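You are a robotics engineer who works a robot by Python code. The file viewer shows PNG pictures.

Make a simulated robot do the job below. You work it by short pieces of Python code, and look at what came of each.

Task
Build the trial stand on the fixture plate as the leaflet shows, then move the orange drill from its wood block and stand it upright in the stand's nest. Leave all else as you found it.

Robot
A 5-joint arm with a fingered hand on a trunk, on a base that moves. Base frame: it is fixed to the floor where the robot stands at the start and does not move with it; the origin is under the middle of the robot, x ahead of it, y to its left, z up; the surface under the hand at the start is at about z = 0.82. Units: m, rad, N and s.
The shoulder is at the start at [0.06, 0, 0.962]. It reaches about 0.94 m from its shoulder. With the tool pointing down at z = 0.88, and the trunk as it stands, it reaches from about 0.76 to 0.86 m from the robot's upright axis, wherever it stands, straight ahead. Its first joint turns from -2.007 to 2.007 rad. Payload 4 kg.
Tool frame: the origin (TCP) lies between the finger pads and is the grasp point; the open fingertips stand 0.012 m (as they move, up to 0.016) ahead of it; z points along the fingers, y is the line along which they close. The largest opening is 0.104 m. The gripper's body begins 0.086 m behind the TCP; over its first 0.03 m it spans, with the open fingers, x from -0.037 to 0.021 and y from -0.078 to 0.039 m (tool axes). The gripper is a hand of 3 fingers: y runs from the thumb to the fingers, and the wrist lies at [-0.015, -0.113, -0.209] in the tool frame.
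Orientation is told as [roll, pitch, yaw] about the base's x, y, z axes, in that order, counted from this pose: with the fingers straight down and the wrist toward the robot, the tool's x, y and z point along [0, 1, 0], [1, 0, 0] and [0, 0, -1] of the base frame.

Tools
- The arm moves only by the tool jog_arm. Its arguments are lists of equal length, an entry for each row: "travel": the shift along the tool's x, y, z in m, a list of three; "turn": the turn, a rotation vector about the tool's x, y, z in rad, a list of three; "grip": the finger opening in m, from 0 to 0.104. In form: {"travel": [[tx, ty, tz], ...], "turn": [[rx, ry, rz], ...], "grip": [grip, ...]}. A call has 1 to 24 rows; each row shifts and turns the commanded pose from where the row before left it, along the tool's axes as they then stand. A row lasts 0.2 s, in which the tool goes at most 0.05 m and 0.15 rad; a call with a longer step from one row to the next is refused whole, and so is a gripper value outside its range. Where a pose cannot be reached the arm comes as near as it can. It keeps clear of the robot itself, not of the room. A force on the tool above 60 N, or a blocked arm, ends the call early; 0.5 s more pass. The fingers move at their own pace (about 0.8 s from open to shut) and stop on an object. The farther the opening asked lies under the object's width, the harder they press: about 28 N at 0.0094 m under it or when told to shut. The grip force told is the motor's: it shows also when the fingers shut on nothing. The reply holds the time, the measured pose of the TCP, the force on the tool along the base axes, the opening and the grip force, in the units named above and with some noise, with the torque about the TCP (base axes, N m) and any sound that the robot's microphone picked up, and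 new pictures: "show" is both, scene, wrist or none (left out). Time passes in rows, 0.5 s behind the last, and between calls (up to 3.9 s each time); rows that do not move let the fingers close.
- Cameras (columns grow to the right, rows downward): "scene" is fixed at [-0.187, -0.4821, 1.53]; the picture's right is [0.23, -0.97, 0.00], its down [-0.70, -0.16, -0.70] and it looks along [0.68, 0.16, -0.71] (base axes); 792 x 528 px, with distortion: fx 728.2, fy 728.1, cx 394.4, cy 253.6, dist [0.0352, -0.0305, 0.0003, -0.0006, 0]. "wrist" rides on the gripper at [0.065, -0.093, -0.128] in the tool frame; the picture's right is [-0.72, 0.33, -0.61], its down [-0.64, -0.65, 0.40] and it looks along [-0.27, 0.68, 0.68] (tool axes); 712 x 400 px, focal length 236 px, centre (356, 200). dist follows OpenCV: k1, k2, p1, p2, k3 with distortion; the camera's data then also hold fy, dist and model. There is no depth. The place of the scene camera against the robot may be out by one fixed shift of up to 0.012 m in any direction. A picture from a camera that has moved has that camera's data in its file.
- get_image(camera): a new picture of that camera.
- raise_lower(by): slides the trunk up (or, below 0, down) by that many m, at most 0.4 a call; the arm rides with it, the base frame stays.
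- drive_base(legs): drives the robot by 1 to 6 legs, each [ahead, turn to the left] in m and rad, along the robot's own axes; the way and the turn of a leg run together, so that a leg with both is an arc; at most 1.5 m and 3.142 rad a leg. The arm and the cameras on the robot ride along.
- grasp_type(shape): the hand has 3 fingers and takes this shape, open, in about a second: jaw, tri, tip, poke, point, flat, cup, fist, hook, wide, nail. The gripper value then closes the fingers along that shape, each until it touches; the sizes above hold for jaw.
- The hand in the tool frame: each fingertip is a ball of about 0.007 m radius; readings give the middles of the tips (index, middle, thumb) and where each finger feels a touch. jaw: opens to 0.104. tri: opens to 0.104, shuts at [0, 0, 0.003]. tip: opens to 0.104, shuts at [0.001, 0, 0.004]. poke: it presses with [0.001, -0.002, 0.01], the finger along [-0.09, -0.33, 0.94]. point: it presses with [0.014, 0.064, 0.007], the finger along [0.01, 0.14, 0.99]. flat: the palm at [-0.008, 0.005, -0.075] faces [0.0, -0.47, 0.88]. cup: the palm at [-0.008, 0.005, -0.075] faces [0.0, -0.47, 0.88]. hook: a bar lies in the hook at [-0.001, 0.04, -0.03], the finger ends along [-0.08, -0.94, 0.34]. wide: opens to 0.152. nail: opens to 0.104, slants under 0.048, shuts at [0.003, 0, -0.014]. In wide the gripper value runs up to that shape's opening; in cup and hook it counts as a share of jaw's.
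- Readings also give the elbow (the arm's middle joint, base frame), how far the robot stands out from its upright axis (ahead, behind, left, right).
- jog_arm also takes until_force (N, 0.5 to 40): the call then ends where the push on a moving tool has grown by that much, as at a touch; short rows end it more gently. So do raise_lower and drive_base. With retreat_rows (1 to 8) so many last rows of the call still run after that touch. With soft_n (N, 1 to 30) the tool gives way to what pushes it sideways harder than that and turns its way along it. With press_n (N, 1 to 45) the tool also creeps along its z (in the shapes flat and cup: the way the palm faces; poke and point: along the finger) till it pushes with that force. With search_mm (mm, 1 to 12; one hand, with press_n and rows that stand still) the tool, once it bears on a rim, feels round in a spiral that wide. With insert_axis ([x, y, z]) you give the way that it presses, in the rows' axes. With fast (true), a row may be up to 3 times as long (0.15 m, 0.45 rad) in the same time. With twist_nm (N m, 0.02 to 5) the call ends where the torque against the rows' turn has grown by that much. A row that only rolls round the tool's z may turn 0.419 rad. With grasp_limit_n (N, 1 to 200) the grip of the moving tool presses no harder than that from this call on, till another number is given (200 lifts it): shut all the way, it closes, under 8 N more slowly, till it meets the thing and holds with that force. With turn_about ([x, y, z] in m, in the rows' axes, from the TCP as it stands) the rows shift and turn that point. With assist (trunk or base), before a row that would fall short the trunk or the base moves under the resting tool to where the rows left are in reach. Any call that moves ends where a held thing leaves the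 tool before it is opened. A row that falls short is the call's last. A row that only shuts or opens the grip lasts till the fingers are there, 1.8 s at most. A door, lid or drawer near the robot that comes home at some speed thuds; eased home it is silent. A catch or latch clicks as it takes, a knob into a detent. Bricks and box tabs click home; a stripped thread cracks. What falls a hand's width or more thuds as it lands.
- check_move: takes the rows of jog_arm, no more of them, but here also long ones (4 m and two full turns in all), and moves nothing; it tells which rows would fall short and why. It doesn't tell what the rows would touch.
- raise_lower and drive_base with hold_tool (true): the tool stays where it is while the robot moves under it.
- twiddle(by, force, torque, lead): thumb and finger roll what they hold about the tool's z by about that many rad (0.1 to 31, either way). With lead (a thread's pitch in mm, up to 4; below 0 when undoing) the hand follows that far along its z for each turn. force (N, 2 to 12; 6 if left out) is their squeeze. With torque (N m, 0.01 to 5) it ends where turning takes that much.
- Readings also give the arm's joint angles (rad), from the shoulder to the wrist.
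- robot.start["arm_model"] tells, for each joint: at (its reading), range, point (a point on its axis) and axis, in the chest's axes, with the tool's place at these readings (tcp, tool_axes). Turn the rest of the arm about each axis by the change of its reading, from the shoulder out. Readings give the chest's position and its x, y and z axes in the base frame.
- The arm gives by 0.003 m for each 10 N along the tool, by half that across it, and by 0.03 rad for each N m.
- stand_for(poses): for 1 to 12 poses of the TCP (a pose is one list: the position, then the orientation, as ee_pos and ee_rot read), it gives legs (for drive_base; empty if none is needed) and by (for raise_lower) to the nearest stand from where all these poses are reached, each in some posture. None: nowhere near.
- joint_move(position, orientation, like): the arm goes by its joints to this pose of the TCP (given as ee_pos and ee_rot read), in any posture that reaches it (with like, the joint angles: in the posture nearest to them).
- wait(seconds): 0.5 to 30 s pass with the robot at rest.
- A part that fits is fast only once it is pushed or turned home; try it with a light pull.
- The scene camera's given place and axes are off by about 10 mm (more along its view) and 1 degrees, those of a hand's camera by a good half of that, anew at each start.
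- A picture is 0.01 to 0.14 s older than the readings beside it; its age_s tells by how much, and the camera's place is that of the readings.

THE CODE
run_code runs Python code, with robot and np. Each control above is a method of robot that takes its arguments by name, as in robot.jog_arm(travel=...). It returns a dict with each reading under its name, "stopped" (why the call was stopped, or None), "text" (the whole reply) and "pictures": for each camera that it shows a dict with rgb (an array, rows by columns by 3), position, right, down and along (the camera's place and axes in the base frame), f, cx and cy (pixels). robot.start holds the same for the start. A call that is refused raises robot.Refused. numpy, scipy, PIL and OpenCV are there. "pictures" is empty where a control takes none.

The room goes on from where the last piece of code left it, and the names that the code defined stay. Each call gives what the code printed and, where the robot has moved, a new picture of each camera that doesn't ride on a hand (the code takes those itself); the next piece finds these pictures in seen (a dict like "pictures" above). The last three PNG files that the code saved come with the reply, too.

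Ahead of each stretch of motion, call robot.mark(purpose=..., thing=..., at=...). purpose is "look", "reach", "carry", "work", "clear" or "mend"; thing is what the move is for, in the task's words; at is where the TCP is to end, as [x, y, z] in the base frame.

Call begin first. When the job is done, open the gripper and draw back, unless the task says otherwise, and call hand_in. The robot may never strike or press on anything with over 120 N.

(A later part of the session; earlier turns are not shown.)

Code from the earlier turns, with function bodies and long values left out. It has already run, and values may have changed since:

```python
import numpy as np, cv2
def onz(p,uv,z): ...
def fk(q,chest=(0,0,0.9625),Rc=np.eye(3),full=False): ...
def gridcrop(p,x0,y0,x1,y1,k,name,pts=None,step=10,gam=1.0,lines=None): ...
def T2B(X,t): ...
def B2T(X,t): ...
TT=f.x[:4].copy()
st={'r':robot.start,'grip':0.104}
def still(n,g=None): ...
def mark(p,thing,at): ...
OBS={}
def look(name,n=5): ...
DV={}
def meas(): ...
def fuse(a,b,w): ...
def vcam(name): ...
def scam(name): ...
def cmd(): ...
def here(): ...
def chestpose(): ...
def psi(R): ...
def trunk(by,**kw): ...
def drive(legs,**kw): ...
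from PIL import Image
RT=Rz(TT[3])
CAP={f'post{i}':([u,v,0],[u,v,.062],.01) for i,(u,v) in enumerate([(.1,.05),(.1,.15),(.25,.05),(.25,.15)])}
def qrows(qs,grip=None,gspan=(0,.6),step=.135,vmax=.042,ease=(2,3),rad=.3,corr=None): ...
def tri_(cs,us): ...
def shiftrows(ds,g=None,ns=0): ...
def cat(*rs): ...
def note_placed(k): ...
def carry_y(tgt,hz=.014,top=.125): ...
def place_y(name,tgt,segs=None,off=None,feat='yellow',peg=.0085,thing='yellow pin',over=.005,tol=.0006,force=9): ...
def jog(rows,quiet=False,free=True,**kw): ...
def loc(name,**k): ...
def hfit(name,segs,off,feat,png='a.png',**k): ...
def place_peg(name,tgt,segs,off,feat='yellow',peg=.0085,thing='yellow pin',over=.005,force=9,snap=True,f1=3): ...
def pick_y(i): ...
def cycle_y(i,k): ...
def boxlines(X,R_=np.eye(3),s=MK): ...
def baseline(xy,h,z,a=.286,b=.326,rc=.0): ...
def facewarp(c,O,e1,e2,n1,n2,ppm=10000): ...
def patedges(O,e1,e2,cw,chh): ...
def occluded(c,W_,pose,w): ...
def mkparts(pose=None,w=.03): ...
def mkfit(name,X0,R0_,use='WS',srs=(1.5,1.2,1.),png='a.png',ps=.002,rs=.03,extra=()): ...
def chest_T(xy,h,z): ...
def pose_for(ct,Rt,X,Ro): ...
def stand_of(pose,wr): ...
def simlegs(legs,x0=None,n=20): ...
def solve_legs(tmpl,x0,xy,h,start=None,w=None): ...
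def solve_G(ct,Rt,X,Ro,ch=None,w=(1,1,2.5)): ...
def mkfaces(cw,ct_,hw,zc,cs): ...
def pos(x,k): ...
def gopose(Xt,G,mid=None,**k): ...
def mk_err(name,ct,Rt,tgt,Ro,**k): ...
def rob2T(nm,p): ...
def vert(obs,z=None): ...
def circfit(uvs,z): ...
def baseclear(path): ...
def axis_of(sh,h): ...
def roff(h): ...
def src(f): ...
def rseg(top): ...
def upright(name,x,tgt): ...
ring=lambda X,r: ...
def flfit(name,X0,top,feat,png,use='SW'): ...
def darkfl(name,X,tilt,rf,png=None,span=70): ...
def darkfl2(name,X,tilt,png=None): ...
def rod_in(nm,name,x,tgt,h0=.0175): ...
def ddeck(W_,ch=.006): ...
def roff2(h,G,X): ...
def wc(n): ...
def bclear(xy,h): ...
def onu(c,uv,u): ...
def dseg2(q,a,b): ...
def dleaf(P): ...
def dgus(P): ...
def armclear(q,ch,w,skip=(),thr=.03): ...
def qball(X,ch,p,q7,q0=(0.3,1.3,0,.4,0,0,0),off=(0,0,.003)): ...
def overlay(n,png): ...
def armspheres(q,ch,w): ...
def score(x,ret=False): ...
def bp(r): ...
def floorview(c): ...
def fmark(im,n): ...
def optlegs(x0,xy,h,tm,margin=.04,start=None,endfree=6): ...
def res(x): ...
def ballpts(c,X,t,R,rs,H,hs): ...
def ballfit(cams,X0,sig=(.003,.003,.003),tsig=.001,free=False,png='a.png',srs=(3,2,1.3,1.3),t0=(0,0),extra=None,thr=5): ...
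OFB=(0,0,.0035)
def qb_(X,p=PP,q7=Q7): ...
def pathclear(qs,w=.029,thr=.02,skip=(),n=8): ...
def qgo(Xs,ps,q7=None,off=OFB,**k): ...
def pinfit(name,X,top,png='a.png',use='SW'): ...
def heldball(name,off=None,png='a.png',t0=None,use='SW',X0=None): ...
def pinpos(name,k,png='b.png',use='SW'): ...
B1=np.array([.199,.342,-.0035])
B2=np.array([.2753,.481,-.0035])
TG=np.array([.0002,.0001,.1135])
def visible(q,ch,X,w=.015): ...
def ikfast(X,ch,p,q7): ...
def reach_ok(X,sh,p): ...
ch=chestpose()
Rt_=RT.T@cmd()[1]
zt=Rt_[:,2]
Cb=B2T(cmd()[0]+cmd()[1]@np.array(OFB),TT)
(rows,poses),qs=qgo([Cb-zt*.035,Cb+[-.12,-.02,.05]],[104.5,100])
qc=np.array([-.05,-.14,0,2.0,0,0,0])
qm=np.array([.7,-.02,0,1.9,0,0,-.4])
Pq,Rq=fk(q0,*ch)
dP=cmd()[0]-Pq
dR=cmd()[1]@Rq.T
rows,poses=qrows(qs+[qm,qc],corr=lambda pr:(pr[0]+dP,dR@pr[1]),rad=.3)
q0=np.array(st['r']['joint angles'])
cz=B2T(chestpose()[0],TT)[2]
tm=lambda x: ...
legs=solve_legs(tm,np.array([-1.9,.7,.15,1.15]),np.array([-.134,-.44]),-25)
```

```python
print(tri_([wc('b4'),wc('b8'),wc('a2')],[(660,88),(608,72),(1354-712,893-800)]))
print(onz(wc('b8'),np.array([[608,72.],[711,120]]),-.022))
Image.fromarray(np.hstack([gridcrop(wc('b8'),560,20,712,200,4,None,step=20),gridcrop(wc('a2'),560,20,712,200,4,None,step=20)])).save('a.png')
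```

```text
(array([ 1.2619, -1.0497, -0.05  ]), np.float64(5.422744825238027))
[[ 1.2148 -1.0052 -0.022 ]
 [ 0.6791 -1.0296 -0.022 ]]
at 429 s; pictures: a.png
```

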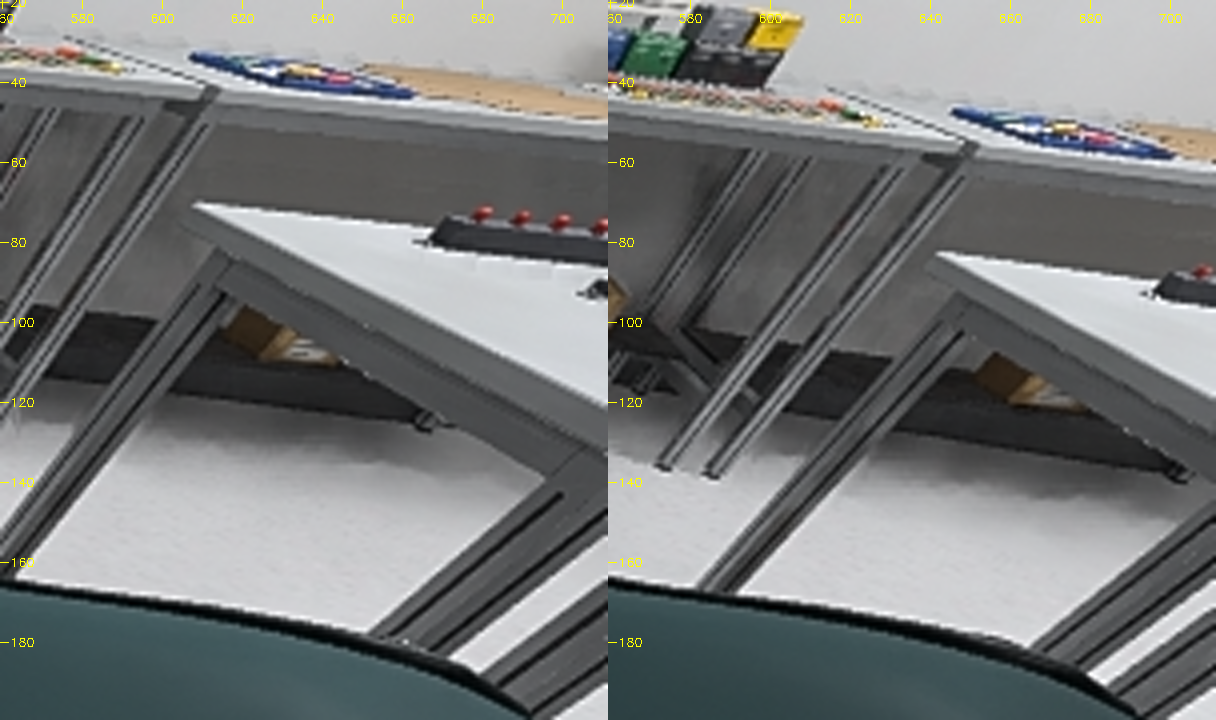

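```python
tm=lambda x:[[-.18,0],[.03,x[0]],[x[1],.75],[x[2],x[3]]]
legs=solve_legs(tm,np.array([-1.9,.7,.15,1.15]),np.array([-.134,-.44]),-25);print(np.round(legs,3).tolist(),baseclear(simlegs(legs)[22:]))
r=drive(legs)
loc('c0',png='w.png',ps=.003,rs=.005,sr0=6)
```

```text
[[-0.18, 0.0], [0.03, -1.899], [0.721, 0.75], [0.148, 1.166]] {'leg': 0.058, 'cab': 0.084, 'bin': 0.143, 'leg2': 0.685}
t 441.2 stop None T [0.0399 0.0798 0.2728] tilt [-0.001 -0.02 ] F [0.4, 0.6, 0.0] w 0.0289 0.1
base (array([-0.1372, -0.4071]), np.float64(-24.14158987605823)) shoulder [-0.1127 -0.3523  0.2006]
locate c0 dT mm [ 0.1 -0.9  0.7] rot [-0.001   0.0004 -0.001 ] edges 340 / 377 holes 10 0.12 TCP [0.04   0.0789 0.2735]
at 441 s; pictures: scene, w.png
```

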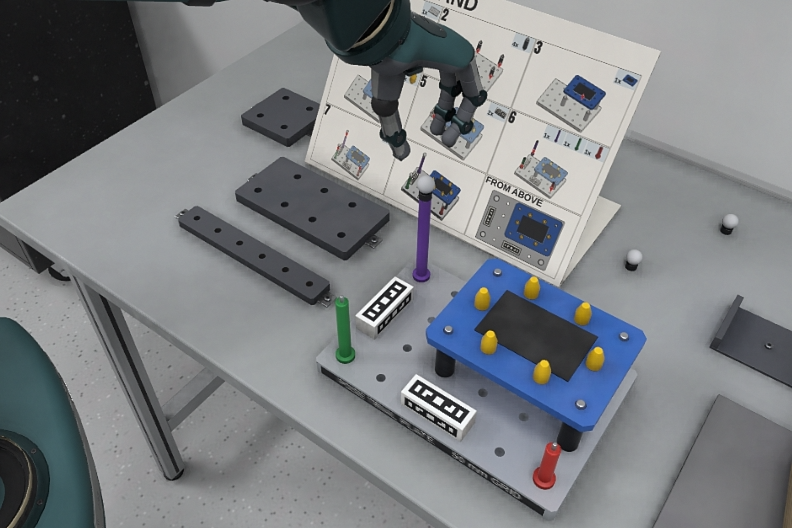

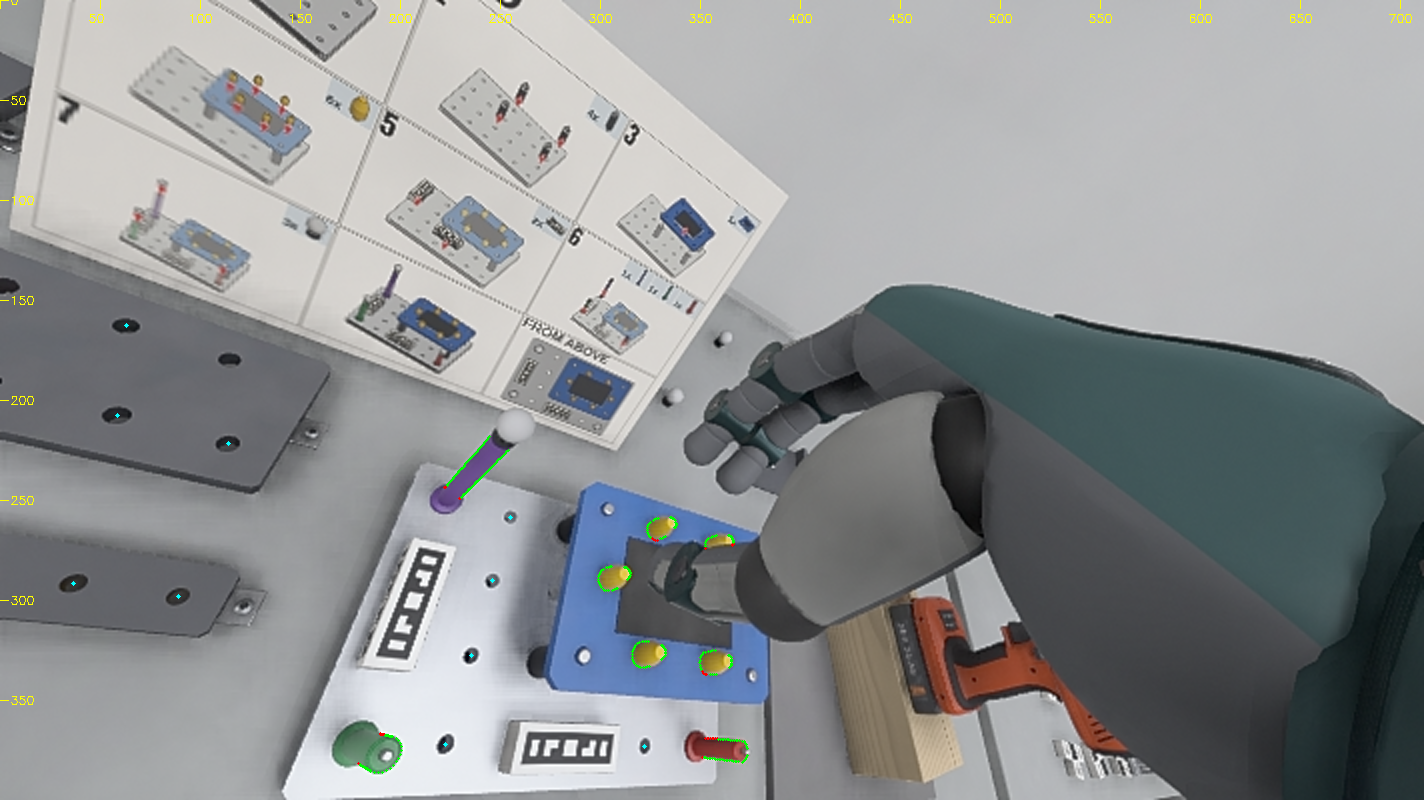

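```python
ch=chestpose()
for p in (66,68,70,72,74):
  for q7 in (0,):
    qa,oa=ikfast(B1,ch,p,q7);qb,ob=ikfast(TG,ch,p,q7);qh,oh=ikfast(TG+[0,0,.03],ch,p,q7)
    print(p,q7,oa,ob,qa[[1,3]].round(2),qb[[1,3]].round(2),qh[[1,3]].round(2),armclear(qa,ch,.029,skip=('ball1',),thr=.035),round(visible(qa,ch,B1)*1000),round(visible(qb,ch,TG-[0,0,.018])*1000))
x=ballfit([scam('c0'),wc('c0')],B1-[0,0,.0185],sig=(.002,.002,.0005))
x=ballfit([scam('c0'),wc('c0')],B2-[0,0,.0185],sig=(.002,.002,.0005),png='b.png')
```

```text
66 0 True True [1.19 0.69] [-0.13  2.41] [-0.19  2.36] {'i-table': 8.1, 'm-table': 8.1, 'c-leaf': 8.2, 't-table': 14.0, 'c-gus': 23.6, 't-leaf': 25.8, 'h-leaf': 28.2, 'p1-leaf': 31.9} 43 51
68 0 True True [1.15 0.78] [-0.15  2.43] [-0.2   2.39] {'i-table': 8.8, 'm-table': 8.8, 'c-leaf': 10.9, 't-table': 13.2, 't-leaf': 24.4, 'c-gus': 24.6, 'h-leaf': 28.7, 'p1-leaf': 30.8} 40 50
70 0 True True [1.11 0.85] [-0.16  2.46] [-0.22  2.42] {'i-table': 9.5, 'm-table': 9.5, 't-table': 12.5, 'c-leaf': 13.4, 't-leaf': 23.2, 'c-gus': 25.6, 'h-leaf': 29.4, 'p1-leaf': 29.6} 37 49
72 0 True False [1.08 0.92] [-0.18  2.49] [-0.24  2.44] {'i-table': 10.3, 'm-table': 10.3, 't-table': 11.7, 'c-leaf': 15.8, 't-leaf': 22.0, 'c-gus': 26.6, 'p1-leaf': 28.6, 'h-leaf': 30.2} 33 49
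74 0 True False [1.06 0.98] [-0.19  2.51] [-0.26  2.47] {'i-table': 11.0, 'm-table': 11.0, 't-table': 11.0, 'c-leaf': 18.0, 't-leaf': 21.0, 'p1-leaf': 27.5, 'c-gus': 27.7, 'h-leaf': 31.2} 30 47
ball base mm [198.9 342.5 -22.6] tilt [-0. -0.] R rs H [ 9.39  7.28 18.5 ] sd [0.09 0.25 0.25] [0.001 0.001] n [80, 79]
ball base mm [275.3 481.4 -22.2] tilt [ 0. -0.] R rs H [ 9.38  7.3  18.5 ] sd [0.08 0.33 0.27] [0.001 0.001] n [82, 82]
at 441 s; pictures: a.png, b.png
```

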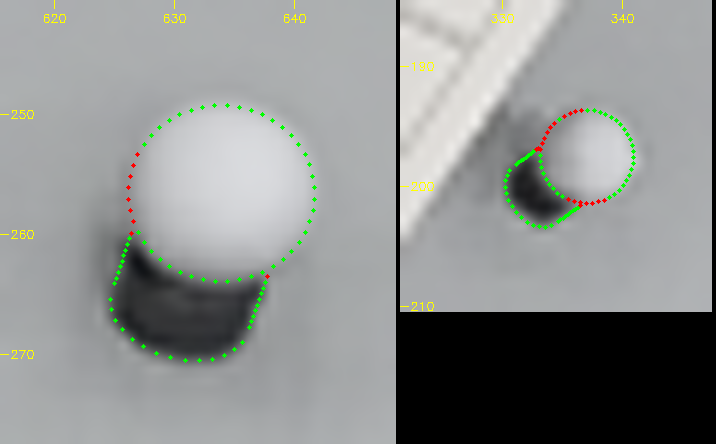

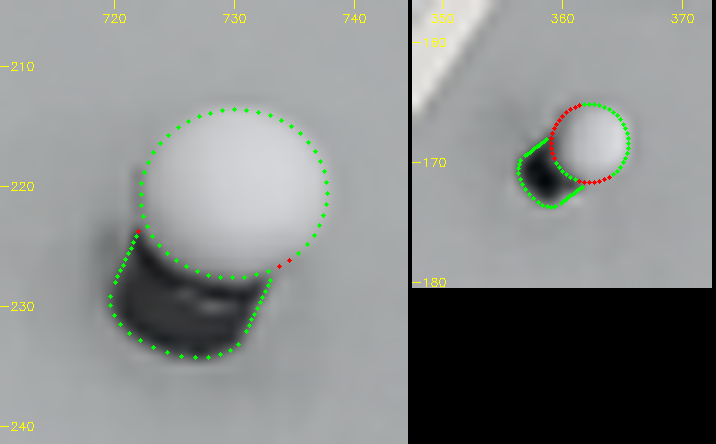

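```python
B1=np.array([.199,.3421,-.0035]);B2=np.array([.2753,.4812,-.0035]);OFB=(0,.0012,.0034)
(rows,poses),qs=qgo([[.15,.22,.17],B1+[0,-.006,.07],B1+[0,0,.02]],[74,72,72],q7=0,off=OFB,grip=.03,rad=.2)
q0=np.array(st['r']['joint angles']);print(len(poses),pathclear([q0]+qs,thr=.03))
r=jog(rows)
loc('c1',png='w.png',apply=False)
x=ballfit([wc('c1')],B1-[0,0,.0185],sig=(.002,.002,.001),srs=(4,2,1.3,1.3))
P,R=vcam('c1')[1];print('ball in tool',R.T@(T2B(x[:3]+[0,0,.0185],TT)-P))
```

```text
12 {'i-ball1': (11.7, np.float64(3.0)), 'm-ball1': (11.7, np.float64(3.0)), 't-ball1': (12.7, np.float64(3.0)), 't-leaf': (23.6, np.float64(3.0)), 'c-leaf': (25.8, np.float64(3.0)), 'i-table': (29.3, np.float64(3.0)), 'm-table': (29.3, np.float64(3.0))}
t 444.1 stop None T [0.1994 0.3418 0.0191] tilt [-0.001  0.037] F [-0.6, 0.1, 0.9] w 0.0289 0.0
    meas-plan [ 1.   0.7 -0.9] [-0.001  0.003  0.001]
locate c1 dT mm [0. 0. 0.] rot [0. 0. 0.] edges 0 / 0 holes 0  TCP [0.1994 0.3418 0.0191]
ball base mm [198.5 341.6 -22.1] tilt [-0. -0.] R rs H [ 9.5   7.28 18.5 ] sd [0.63 0.3  0.92] [0.001 0.001] n [28]
ball in tool [0.0009 0.0003 0.0228]
at 444 s; pictures: scene, w.png, a.png
```

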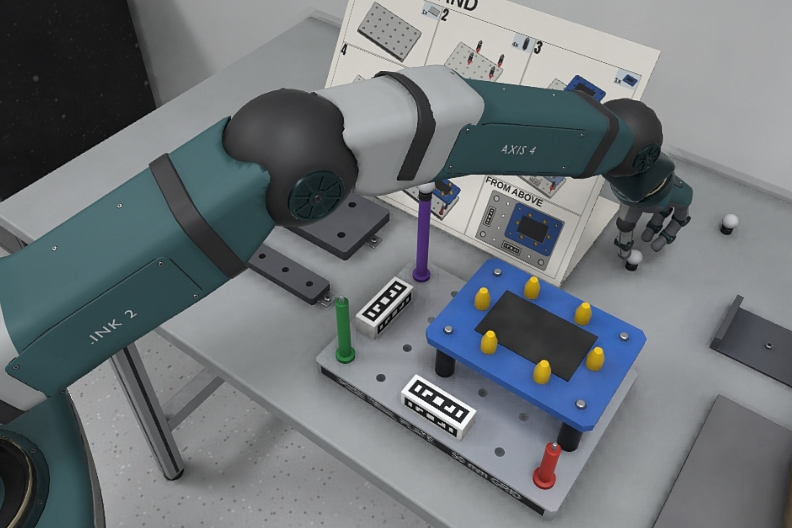

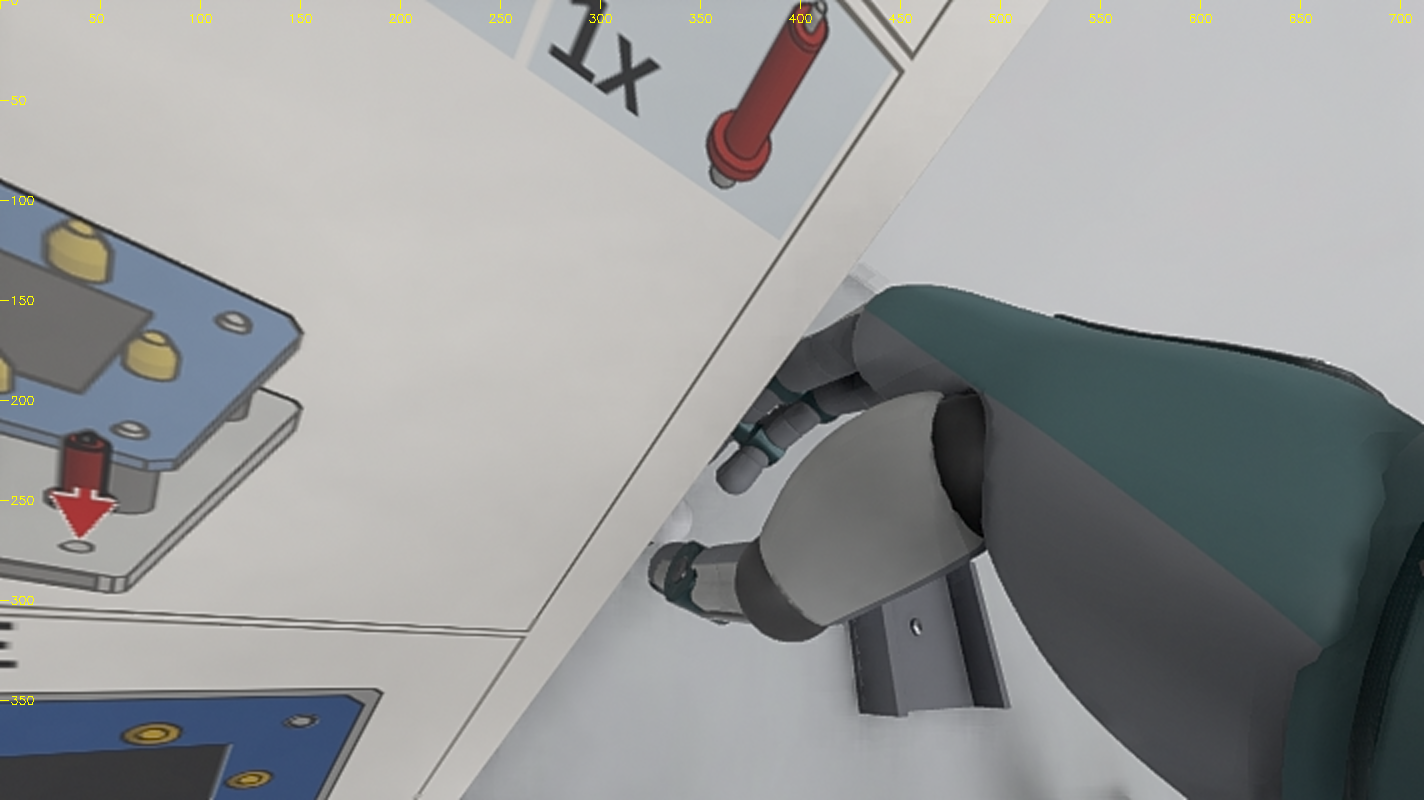

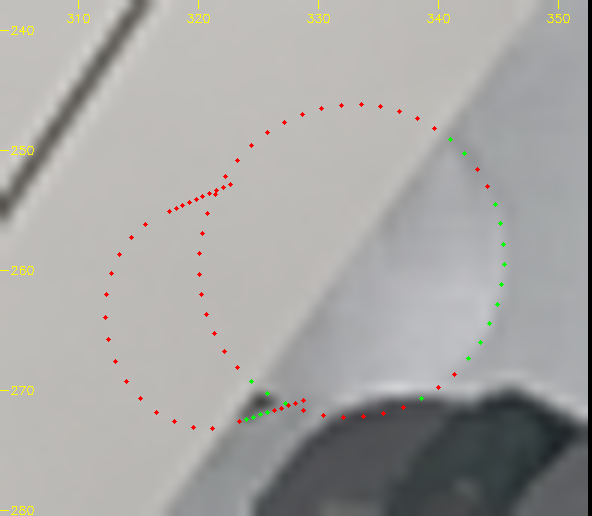

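```python
st['cmd']=fuse(cmd(),meas(),.6)
(rows,poses),qs=qgo([[.1987,.3418,-.003]],[72],q7=0,off=OFB,vmax=.01,ease=(1,1.5));print(len(poses))
r=jog(rows)
look('c2',3);DV['c2']=np.zeros(6)
x=ballfit([scam('c2'),wc('c2')],B1-[0,0,.0185],sig=(.001,.001,.001),srs=(2,1.3,1.3))
P,R=vcam('c2')[1];print('ball in tool',R.T@(T2B(x[:3]+[0,0,.0185],TT)-P))
```

```text
3
t 445.1 stop None T [0.1975 0.3407 0.0003] tilt [0.    0.037] F [-1.1, 0.8, -0.1] w 0.0289 0.0
    meas-plan [-1.1 -0.1 -0.2] [0.002 0.003 0.002]
ball base mm [199.1 340.8 -21.1] tilt [-0.  0.] R rs H [ 9.68  7.31 18.51] sd [0.08 0.13 0.15] [0.001 0.001] n [80, 20]
ball in tool [-0.0014  0.0009  0.0029]
at 445 s; pictures: scene, a.png
```

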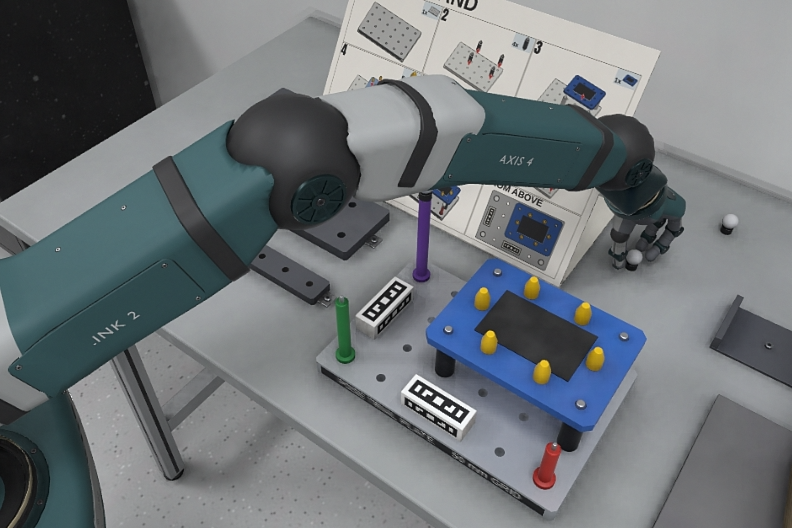

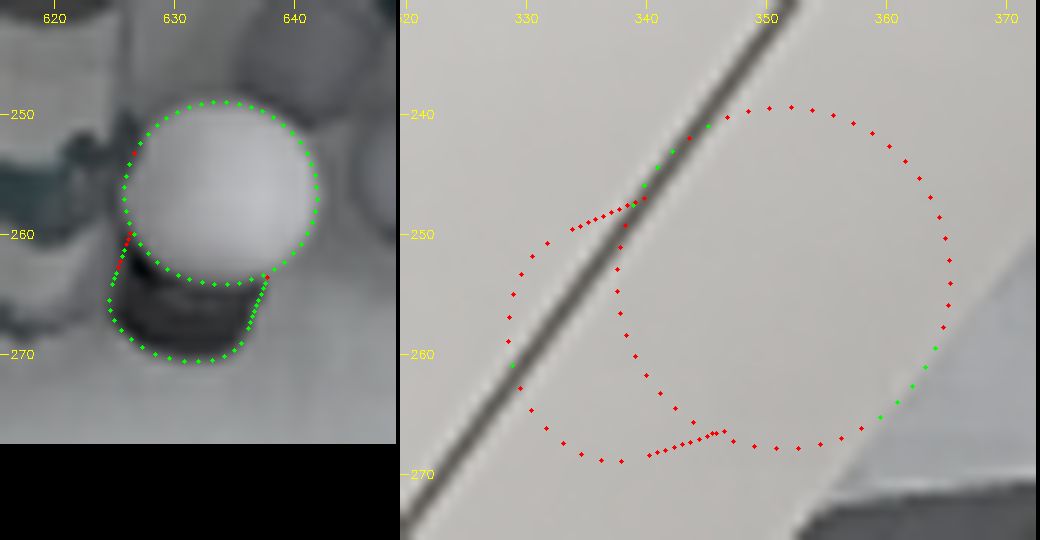

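```python
rows=shiftrows([[.0005,0,0]]*3,g=.025);rows['grip']=[.026,.023,.020]
r=jog(cat(rows,still(1,0.0)),free=False,grasp_limit_n=6)
look('c3',3);DV['c3']=np.zeros(6)
x=ballfit([scam('c3')],B1-[0,0,.0185],sig=(.001,.001,.0003),srs=(2,1.3,1.3),tsig=.05)
CAP.pop('ball1')
HV=TG+[0,0,.016]
(rows,poses),qs=qgo([B1+[0,-.004,.06],[.16,.24,.15],[.03,.03,.16],HV],[72,72,72,72],q7=0,off=OFB,rad=.2)
q0=np.array(st['r']['joint angles']);print(len(poses),pathclear([q0]+qs,w=.015,thr=.03));print(np.array([B2T(p,TT) for p,_ in poses]))
```

```text
t 447.1 stop None T [0.1985 0.3409 0.0008] tilt [0.    0.037] F [0.5, -0.3, 0.6] w 0.0145 4.3
    mean force: [0.16, -0.16, 0.23]
    touch: [[0.0048, 0.0103, 0.0049], [-0.005, 0.0104, 0.0049], [0.0007, -0.008, 0.0046]]
    meas-plan [0.3 0.2 0.4] [0.001 0.002 0.001]
ball base mm [198.7 341.6 -22. ] tilt [0.003 0.02 ] R rs H [ 9.59  7.24 18.5 ] sd [0.21 0.42 0.29] [0.015 0.023] n [68]
14 {'i-table': (11.4, np.float64(0.0)), 'm-table': (11.4, np.float64(0.0)), 't-table': (12.4, np.float64(0.0)), 'c-leaf': (17.5, np.float64(0.0)), 'i-green': (21.5, np.float64(4.0)), 't-leaf': (22.0, np.float64(0.0)), 'm-green': (22.0, np.float64(4.0)), 't-green': (22.6, np.float64(4.0)), 'c-gus': (28.0, np.float64(0.0)), 'p1-leaf': (28.6, np.float64(0.0))}
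[[ 0.1984  0.3398  0.0177]
 [ 0.1968  0.3331  0.0538]
 [ 0.1904  0.3149  0.0901]
 [ 0.1795  0.2871  0.1188]
 [ 0.1661  0.2561  0.1427]
 [ 0.1475  0.2234  0.16  ]
 [ 0.1251  0.1902  0.1704]
 [ 0.1027  0.1558  0.176 ]
 [ 0.0811  0.1205  0.1774]
 [ 0.0602  0.0848  0.1749]
 [ 0.0396  0.0498  0.1671]
 [ 0.0193  0.022   0.1519]
 [ 0.0058  0.0059  0.1391]
 [-0.0002 -0.0009  0.1329]]
at 447 s; pictures: scene, a.png
```

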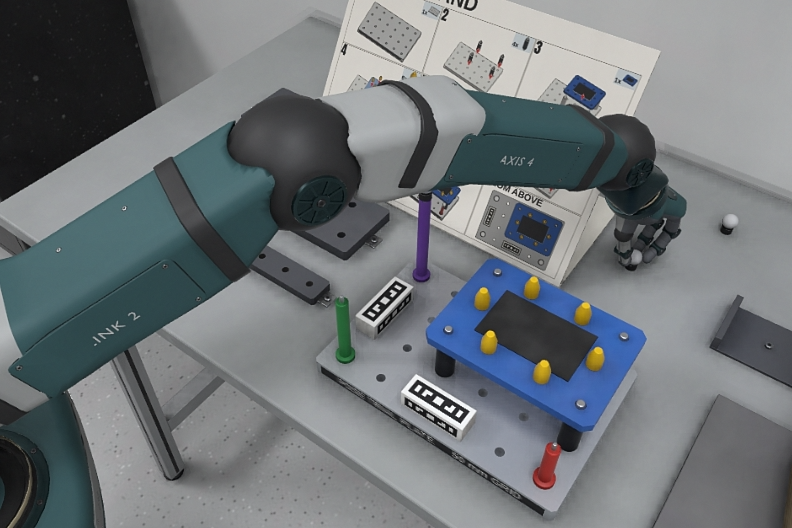

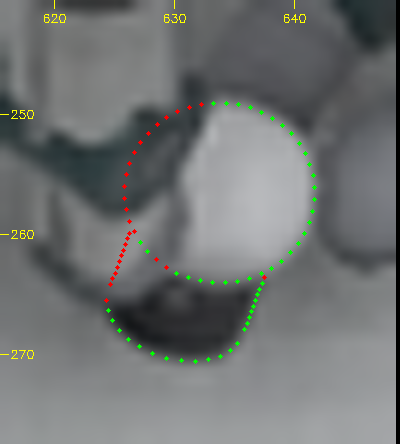

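```python
mark('carry','ball for the green rod',TG+[0,0,.0035])
r=jog(rows,grasp_limit_n=8)
R3=OBS['c3']['R'];HB=dict(c=np.array([0,.0012,.0048]),ax=R3.T@RT@np.array([0,0.01,1.]))
loc('c4',png='w.png');x=heldball('c4');pin=pinpos('c4','green');print('to go',((pin-x[:3])*1000).round(1))
```

```text
t 450.3 stop None T [-0.0013 -0.0024  0.1327] tilt [0.    0.028] F [0.1, 0.5, 0.4] w 0.0145 7.8
    touch: [[0.0066, 0.0105, 0.0045], [-0.0061, 0.0104, 0.0041], [0.0, -0.0078, 0.0036]]
    meas-plan [-1.3 -1.7 -0.4] [-0.004 -0.004  0.002]
locate c4 dT mm [ 0.1 -0.3  1.3] rot [ 0.0005 -0.0011 -0.0006] edges 241 / 247 holes 11 0.27 TCP [-0.0012 -0.0027  0.1339]
ball base mm [ -0.9  -1.  109.5] tilt [ 0.026 -0.009] R rs H [ 9.83  7.3  18.51] sd [0.11 0.11 0.14] [0.009 0.009] n [64, 62]
in tool [-0.0002  0.0019  0.0059] [-0.0268 -0.0276 -0.9993]
green pin top mm [  0.3   0.1 103. ] tilt [0.003 0.002] sd [0.12 0.1 ]
to go [ 1.2  1.1 -6.5]
at 450 s; pictures: scene, w.png, a.png, b.png
```

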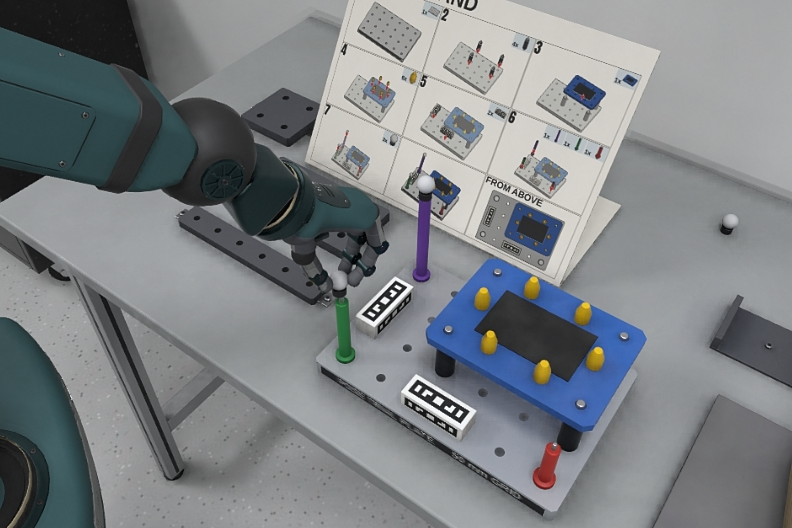

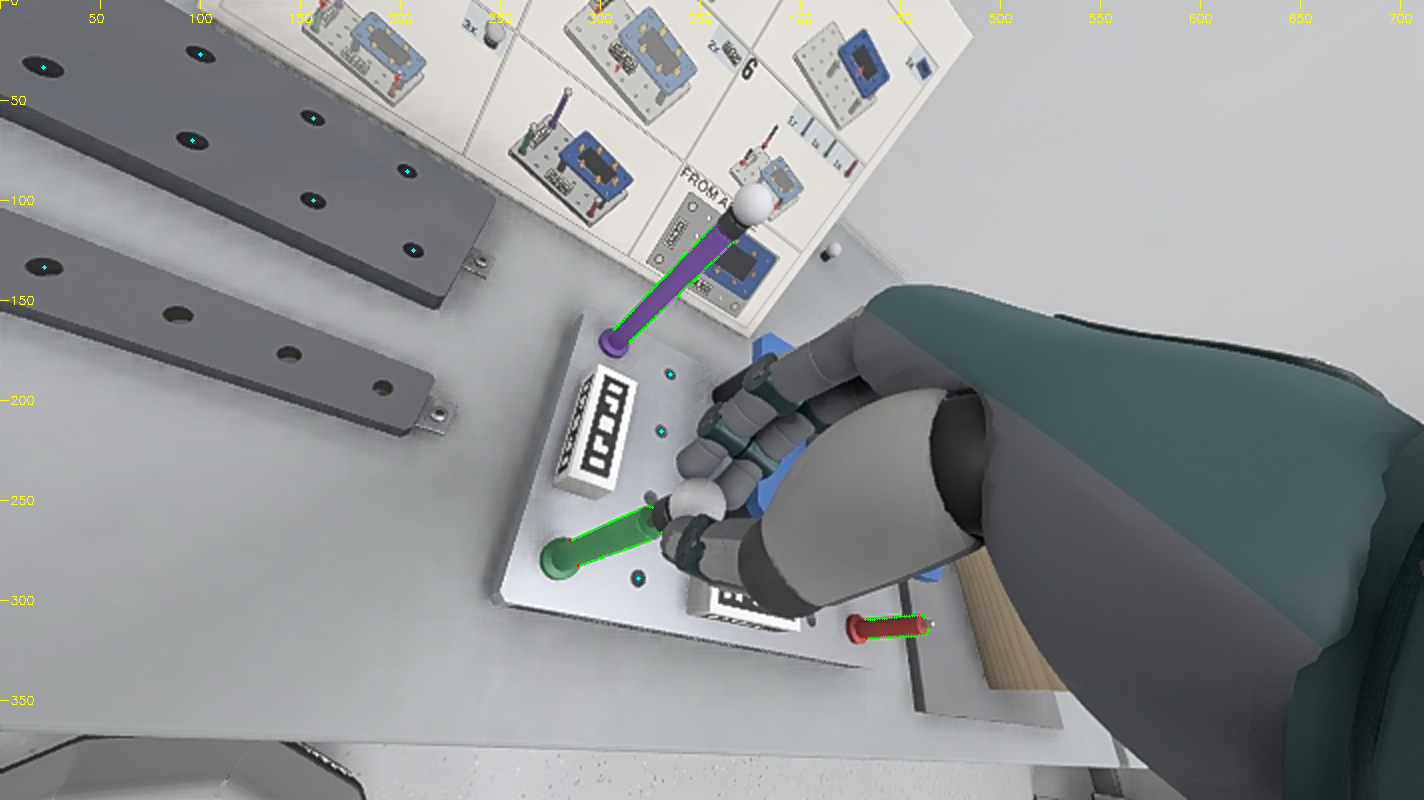

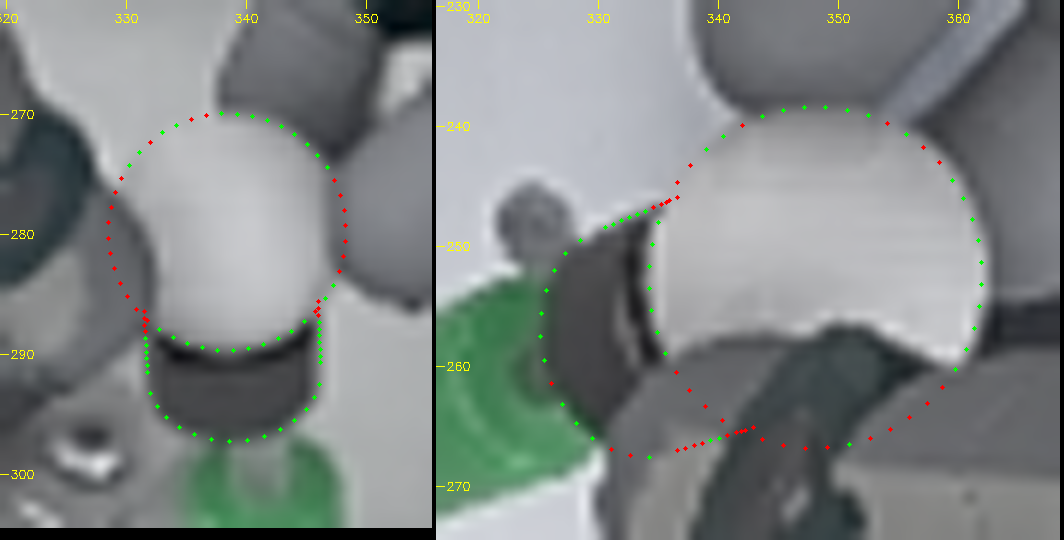

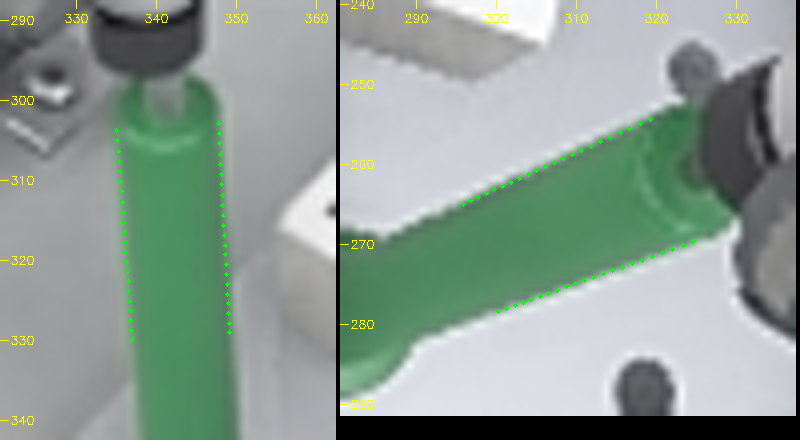

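```python
d=pin-x[:3]
r=jog(shiftrows([[d[0],d[1],-.002],[d[0],d[1],d[2]+.002]]))
loc('c5');x=heldball('c5');pin=pinpos('c5','green');print('to go',((pin-x[:3])*1000).round(1))
```

```text
t 451.2 stop None T [ 0.0005 -0.0008  0.1286] tilt [0.    0.026] F [0.2, 0.3, 0.3] w 0.0145 8.1
    touch: [[0.006, 0.0102, 0.0039], [-0.0064, 0.0094, 0.0043], [0.0002, -0.0084, 0.0037]]
    meas-plan [ 0.6  1.  -1.1] [-0.003 -0.004  0.002]
locate c5 dT mm [-0.3 -0.2 -0.2] rot [-0.0007 -0.0001  0.0009] edges 239 / 246 holes 14 0.25 TCP [ 0.0002 -0.001   0.1284]
ball base mm [  0.6   0.8 104.1] tilt [ 0.012 -0.006] R rs H [ 9.82  7.26 18.52] sd [0.11 0.1  0.16] [0.01 0.01] n [58, 55]
in tool [-0.      0.002   0.0057] [-0.0138 -0.0275 -0.9995]
green pin top mm [  0.4  -0.  103. ] tilt [ 0.002 -0.001] sd [0.13 0.1 ]
to go [-0.2 -0.9 -1.1]
at 451 s; pictures: scene, a.png, b.png
```

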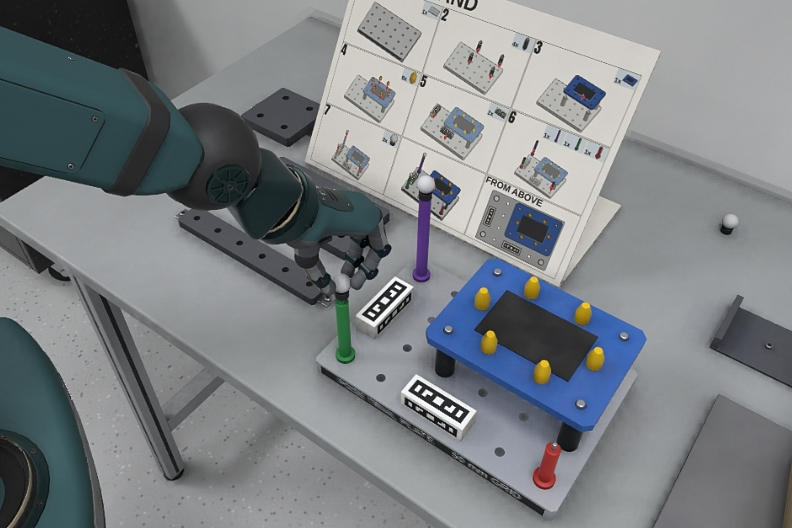

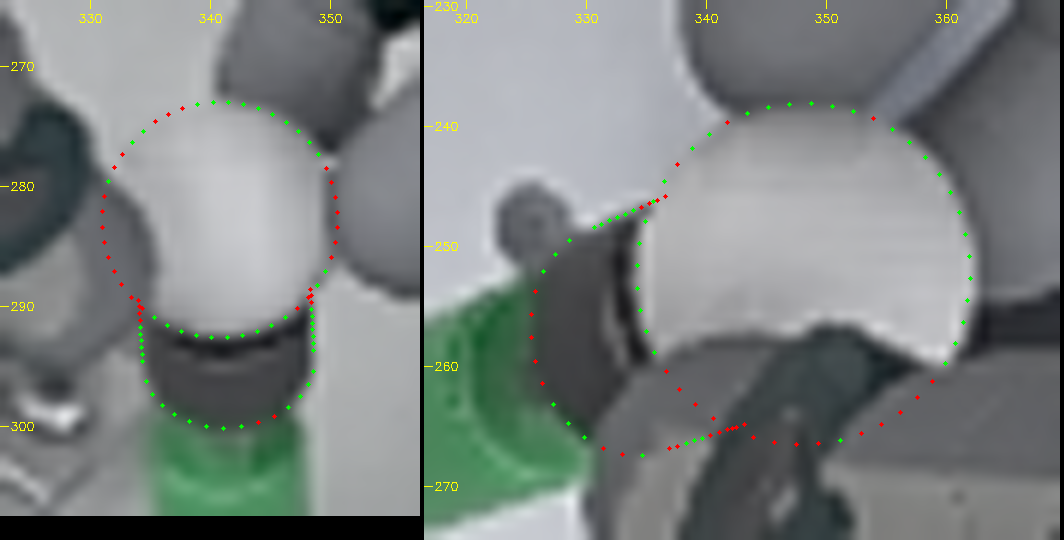

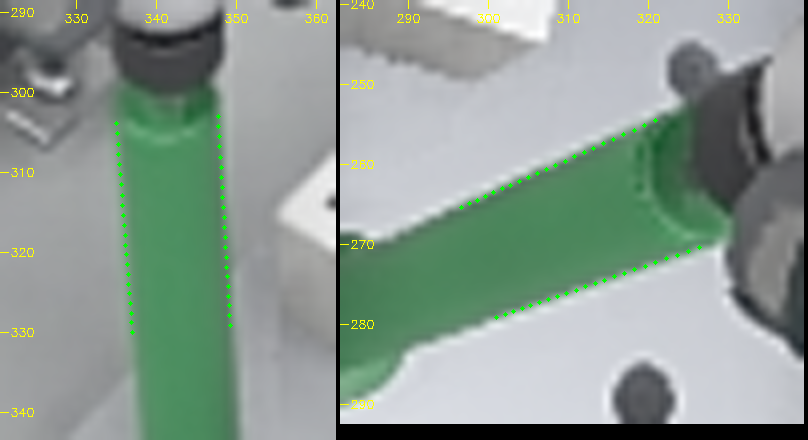

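```python
d=(pin-x[:3])*.85;mark('work','ball on the green rod',here()+[d[0],d[1],-.009])
r=jog(shiftrows([[d[0],d[1],z] for z in (0,0,-.002,-.004,-.0065,-.009,-.0115)]),free=False,until_force=4)
print([l for l in r['text'].split('\n') if 'heard' in l])
loc('c6',apply=False);x=heldball('c6');pin=pinpos('c6','green');print('to go',((pin-x[:3])*1000).round(1))
```

```text
t 453.4 stop stopped in row 7: the force on the tool changed by as much as was asked; the commanded pose now lies on the row's line, as far along as the tool got T [-0.0001  0.0008  0.1196] tilt [0.001 0.026] F [0.1, 0.4, 1.0] w 0.0129 7.9
    touch: [[0.0054, 0.0104, 0.0048], [-0.0064, 0.0094, 0.0039], [0.0007, -0.0081, 0.0039]]
    heard: snap
    stopped in row 7: the force on the tool changed by as much as was asked; the commanded pose now lies on the row's line, as far along as the tool got
    meas-plan [-0.1  2.6  2.7] [-0.001 -0.002  0.002]
['heard: snap']
locate c6 dT mm [ 0.4 -1.1  0.5] rot [-0.0007 -0.0007  0.0011] edges 227 / 239 holes 11 0.2 TCP [ 0.0003 -0.0003  0.1201]
ball base mm [ 0.9  1.3 95.9] tilt [-0.01  -0.001] R rs H [ 9.77  7.3  18.51] sd [0.14 0.14 0.16] [0.011 0.013] n [67, 52]
in tool [0.0001 0.0018 0.0056] [ 0.01   -0.0302 -0.9995]
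green pin top mm [  0.8   1.1 103. ] tilt [0.005 0.009] sd [0.15 0.14]
to go [-0.1 -0.3  7.1]
at 453 s; pictures: scene, a.png, b.png
```

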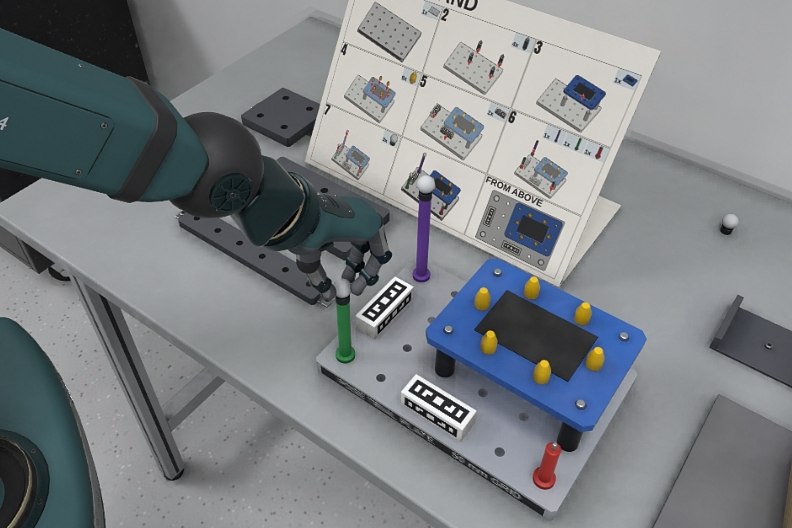

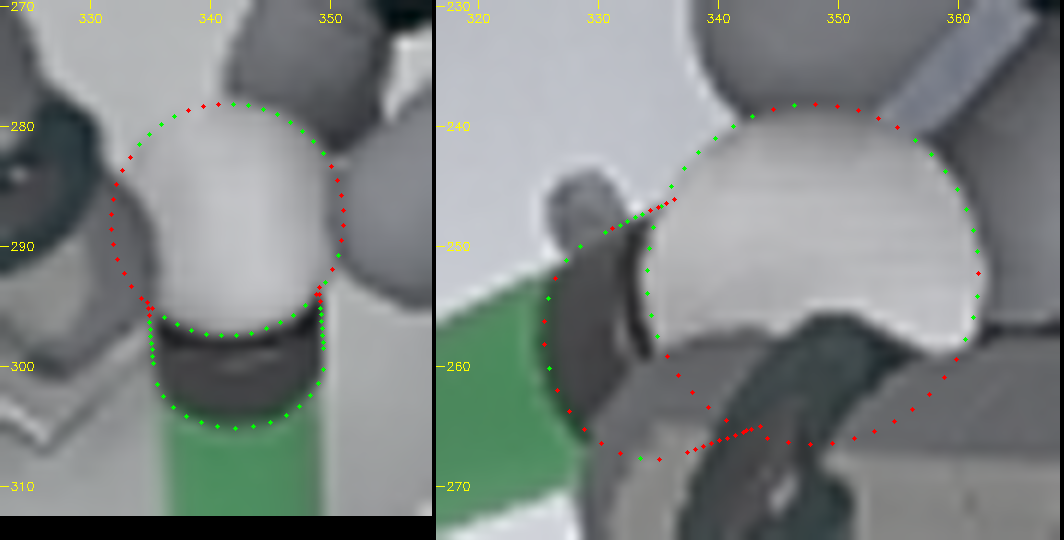

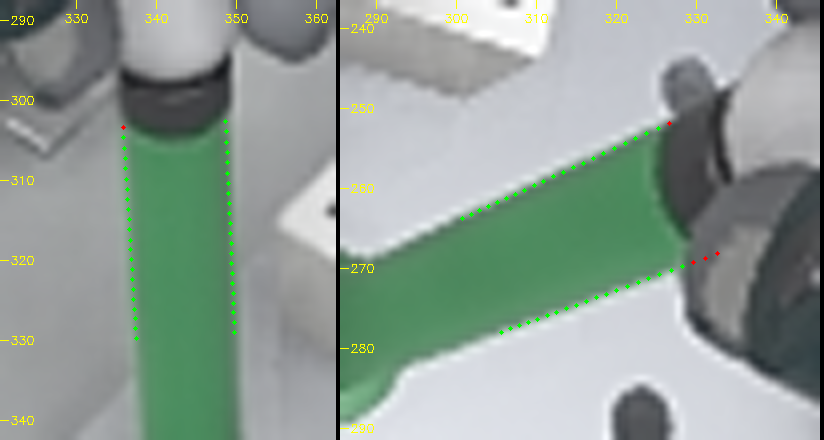

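```python
CAP['gball']=([0,0,.1],[0,0,.1135],.0097)
mark('clear','ball on the green rod',TG+[0,0,.05])
r=jog(still(1,.03),free=False);st['cmd']=fuse(cmd(),meas(),.4)
mark('reach','last ball',B2)
Cb=B2T(cmd()[0]+cmd()[1]@np.array(OFB),TT)
(rows,poses),qs=qgo([Cb+[0,0,.05],[.13,.17,.19]],[72,76],q7=0,off=OFB,rad=.15)
q0=np.array(st['r']['joint angles']);print(len(poses),pathclear([q0]+qs,thr=.03))
cz=B2T(chestpose()[0],TT)[2]
for xy,h in simlegs([[.135,-.13]],n=3):
    c_=chest_T(xy,h,cz);print(xy.round(3),round(h,1),B2T(fk(qs[-1],*c_)[0],TT),armclear(qs[-1],c_,.03,thr=.05),xy[1]+.14*np.cos(np.radians(h))+.11*abs(np.sin(np.radians(h))))
r=jog(rows)
```

```text
t 454.4 stop None T [ 0.0003 -0.      0.1182] tilt [0.    0.027] F [0.2, -0.3, 0.3] w 0.0298 0.0
    mean force: [0.03, 0.1, 0.65]
    meas-plan [ 0.4 -0.9 -1.4] [-0.     0.001 -0.   ]
8 {'t-gball': (4.2, np.float64(0.0)), 'i-gball': (5.6, np.float64(0.0)), 'm-gball': (6.1, np.float64(0.0)), 'i-green': (14.0, np.float64(0.0)), 't-green': (14.0, np.float64(0.0)), 'm-green': (14.5, np.float64(0.0))}
[-0.118 -0.366] -26.6 [0.1735 0.1968 0.1928] {} -0.19205450508304225
[-0.097 -0.327] -29.1 [0.2186 0.2234 0.1928] {} -0.1508861416589503
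[-0.074 -0.288] -31.6 [0.2649 0.2481 0.1928] {} -0.11099589155084694
t 456.3 stop None T [0.1309 0.1692 0.1918] tilt [ 0.002 -0.035] F [0.4, -0.6, -0.5] w 0.0301 0.1
    meas-plan [ 1.7  0.5 -1.9] [ 0.003  0.001 -0.002]
at 456 s; pictures: scene
```

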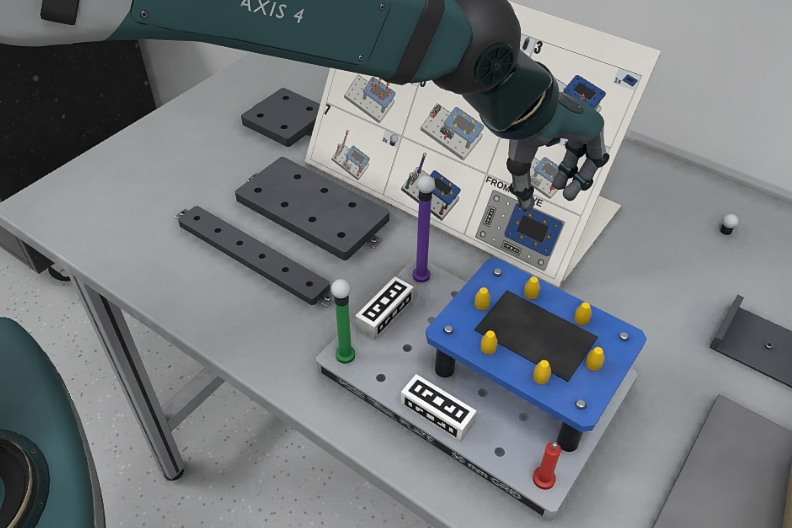

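```python
r=drive([[.133,-.13]])
loc('c7',png='w.png',ps=.002,rs=.004,sr0=5)
ch=chestpose();q0=np.array(st['r']['joint angles'])
for p in (74,77,80):
    qa,oa=ikfast(B2,ch,p,0);print(p,oa,qa.round(2),armclear(qa,ch,.029,skip=('ball2',),thr=.04))
(rows,poses),qs=qgo([B2+[.012,-.04,.11],B2+[0,-.002,.05],B2+[0,0,.02]],[76,76,76],q7=0,off=OFB,grip=.03,rad=.15)
print(len(poses),pathclear([q0]+qs,thr=.04))
```

```text
t 458.0 stop None T [0.2633 0.2457 0.1939] tilt [ 0.001 -0.037] F [-0.2, -0.1, 0.1] w 0.0301 0.1
base (array([-0.0755, -0.2912]), np.float64(-31.484997705655026)) shoulder [-0.0442 -0.2401  0.2019]
locate c7 dT mm [0. 0. 0.] rot [0. 0. 0.] edges 0 / 0 holes 0  TCP [0.2633 0.2457 0.1939]
74 True [-0.11  1.18  0.    0.74  0.    0.57  0.  ] {'i-table': 10.9, 'm-table': 10.9, 't-table': 10.9}
77 True [-0.11  1.14  0.    0.85  0.    0.46  0.  ] {'t-table': 9.7, 'i-table': 11.9, 'm-table': 12.0, 'c-leaf': 37.7}
80 True [-0.11  1.1   0.    0.94  0.    0.35  0.  ] {'t-table': 8.5, 'i-table': 13.0, 'm-table': 13.0, 'c-leaf': 34.3}
10 {'c-leaf': (1.6, np.float64(1.43)), 't-ball2': (12.6, np.float64(3.0)), 'i-ball2': (13.6, np.float64(3.0)), 'm-ball2': (14.1, np.float64(3.0)), 't-table': (30.7, np.float64(3.0)), 'i-table': (32.2, np.float64(3.0)), 'm-table': (32.2, np.float64(3.0))}
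at 458 s; pictures: scene, w.png
```

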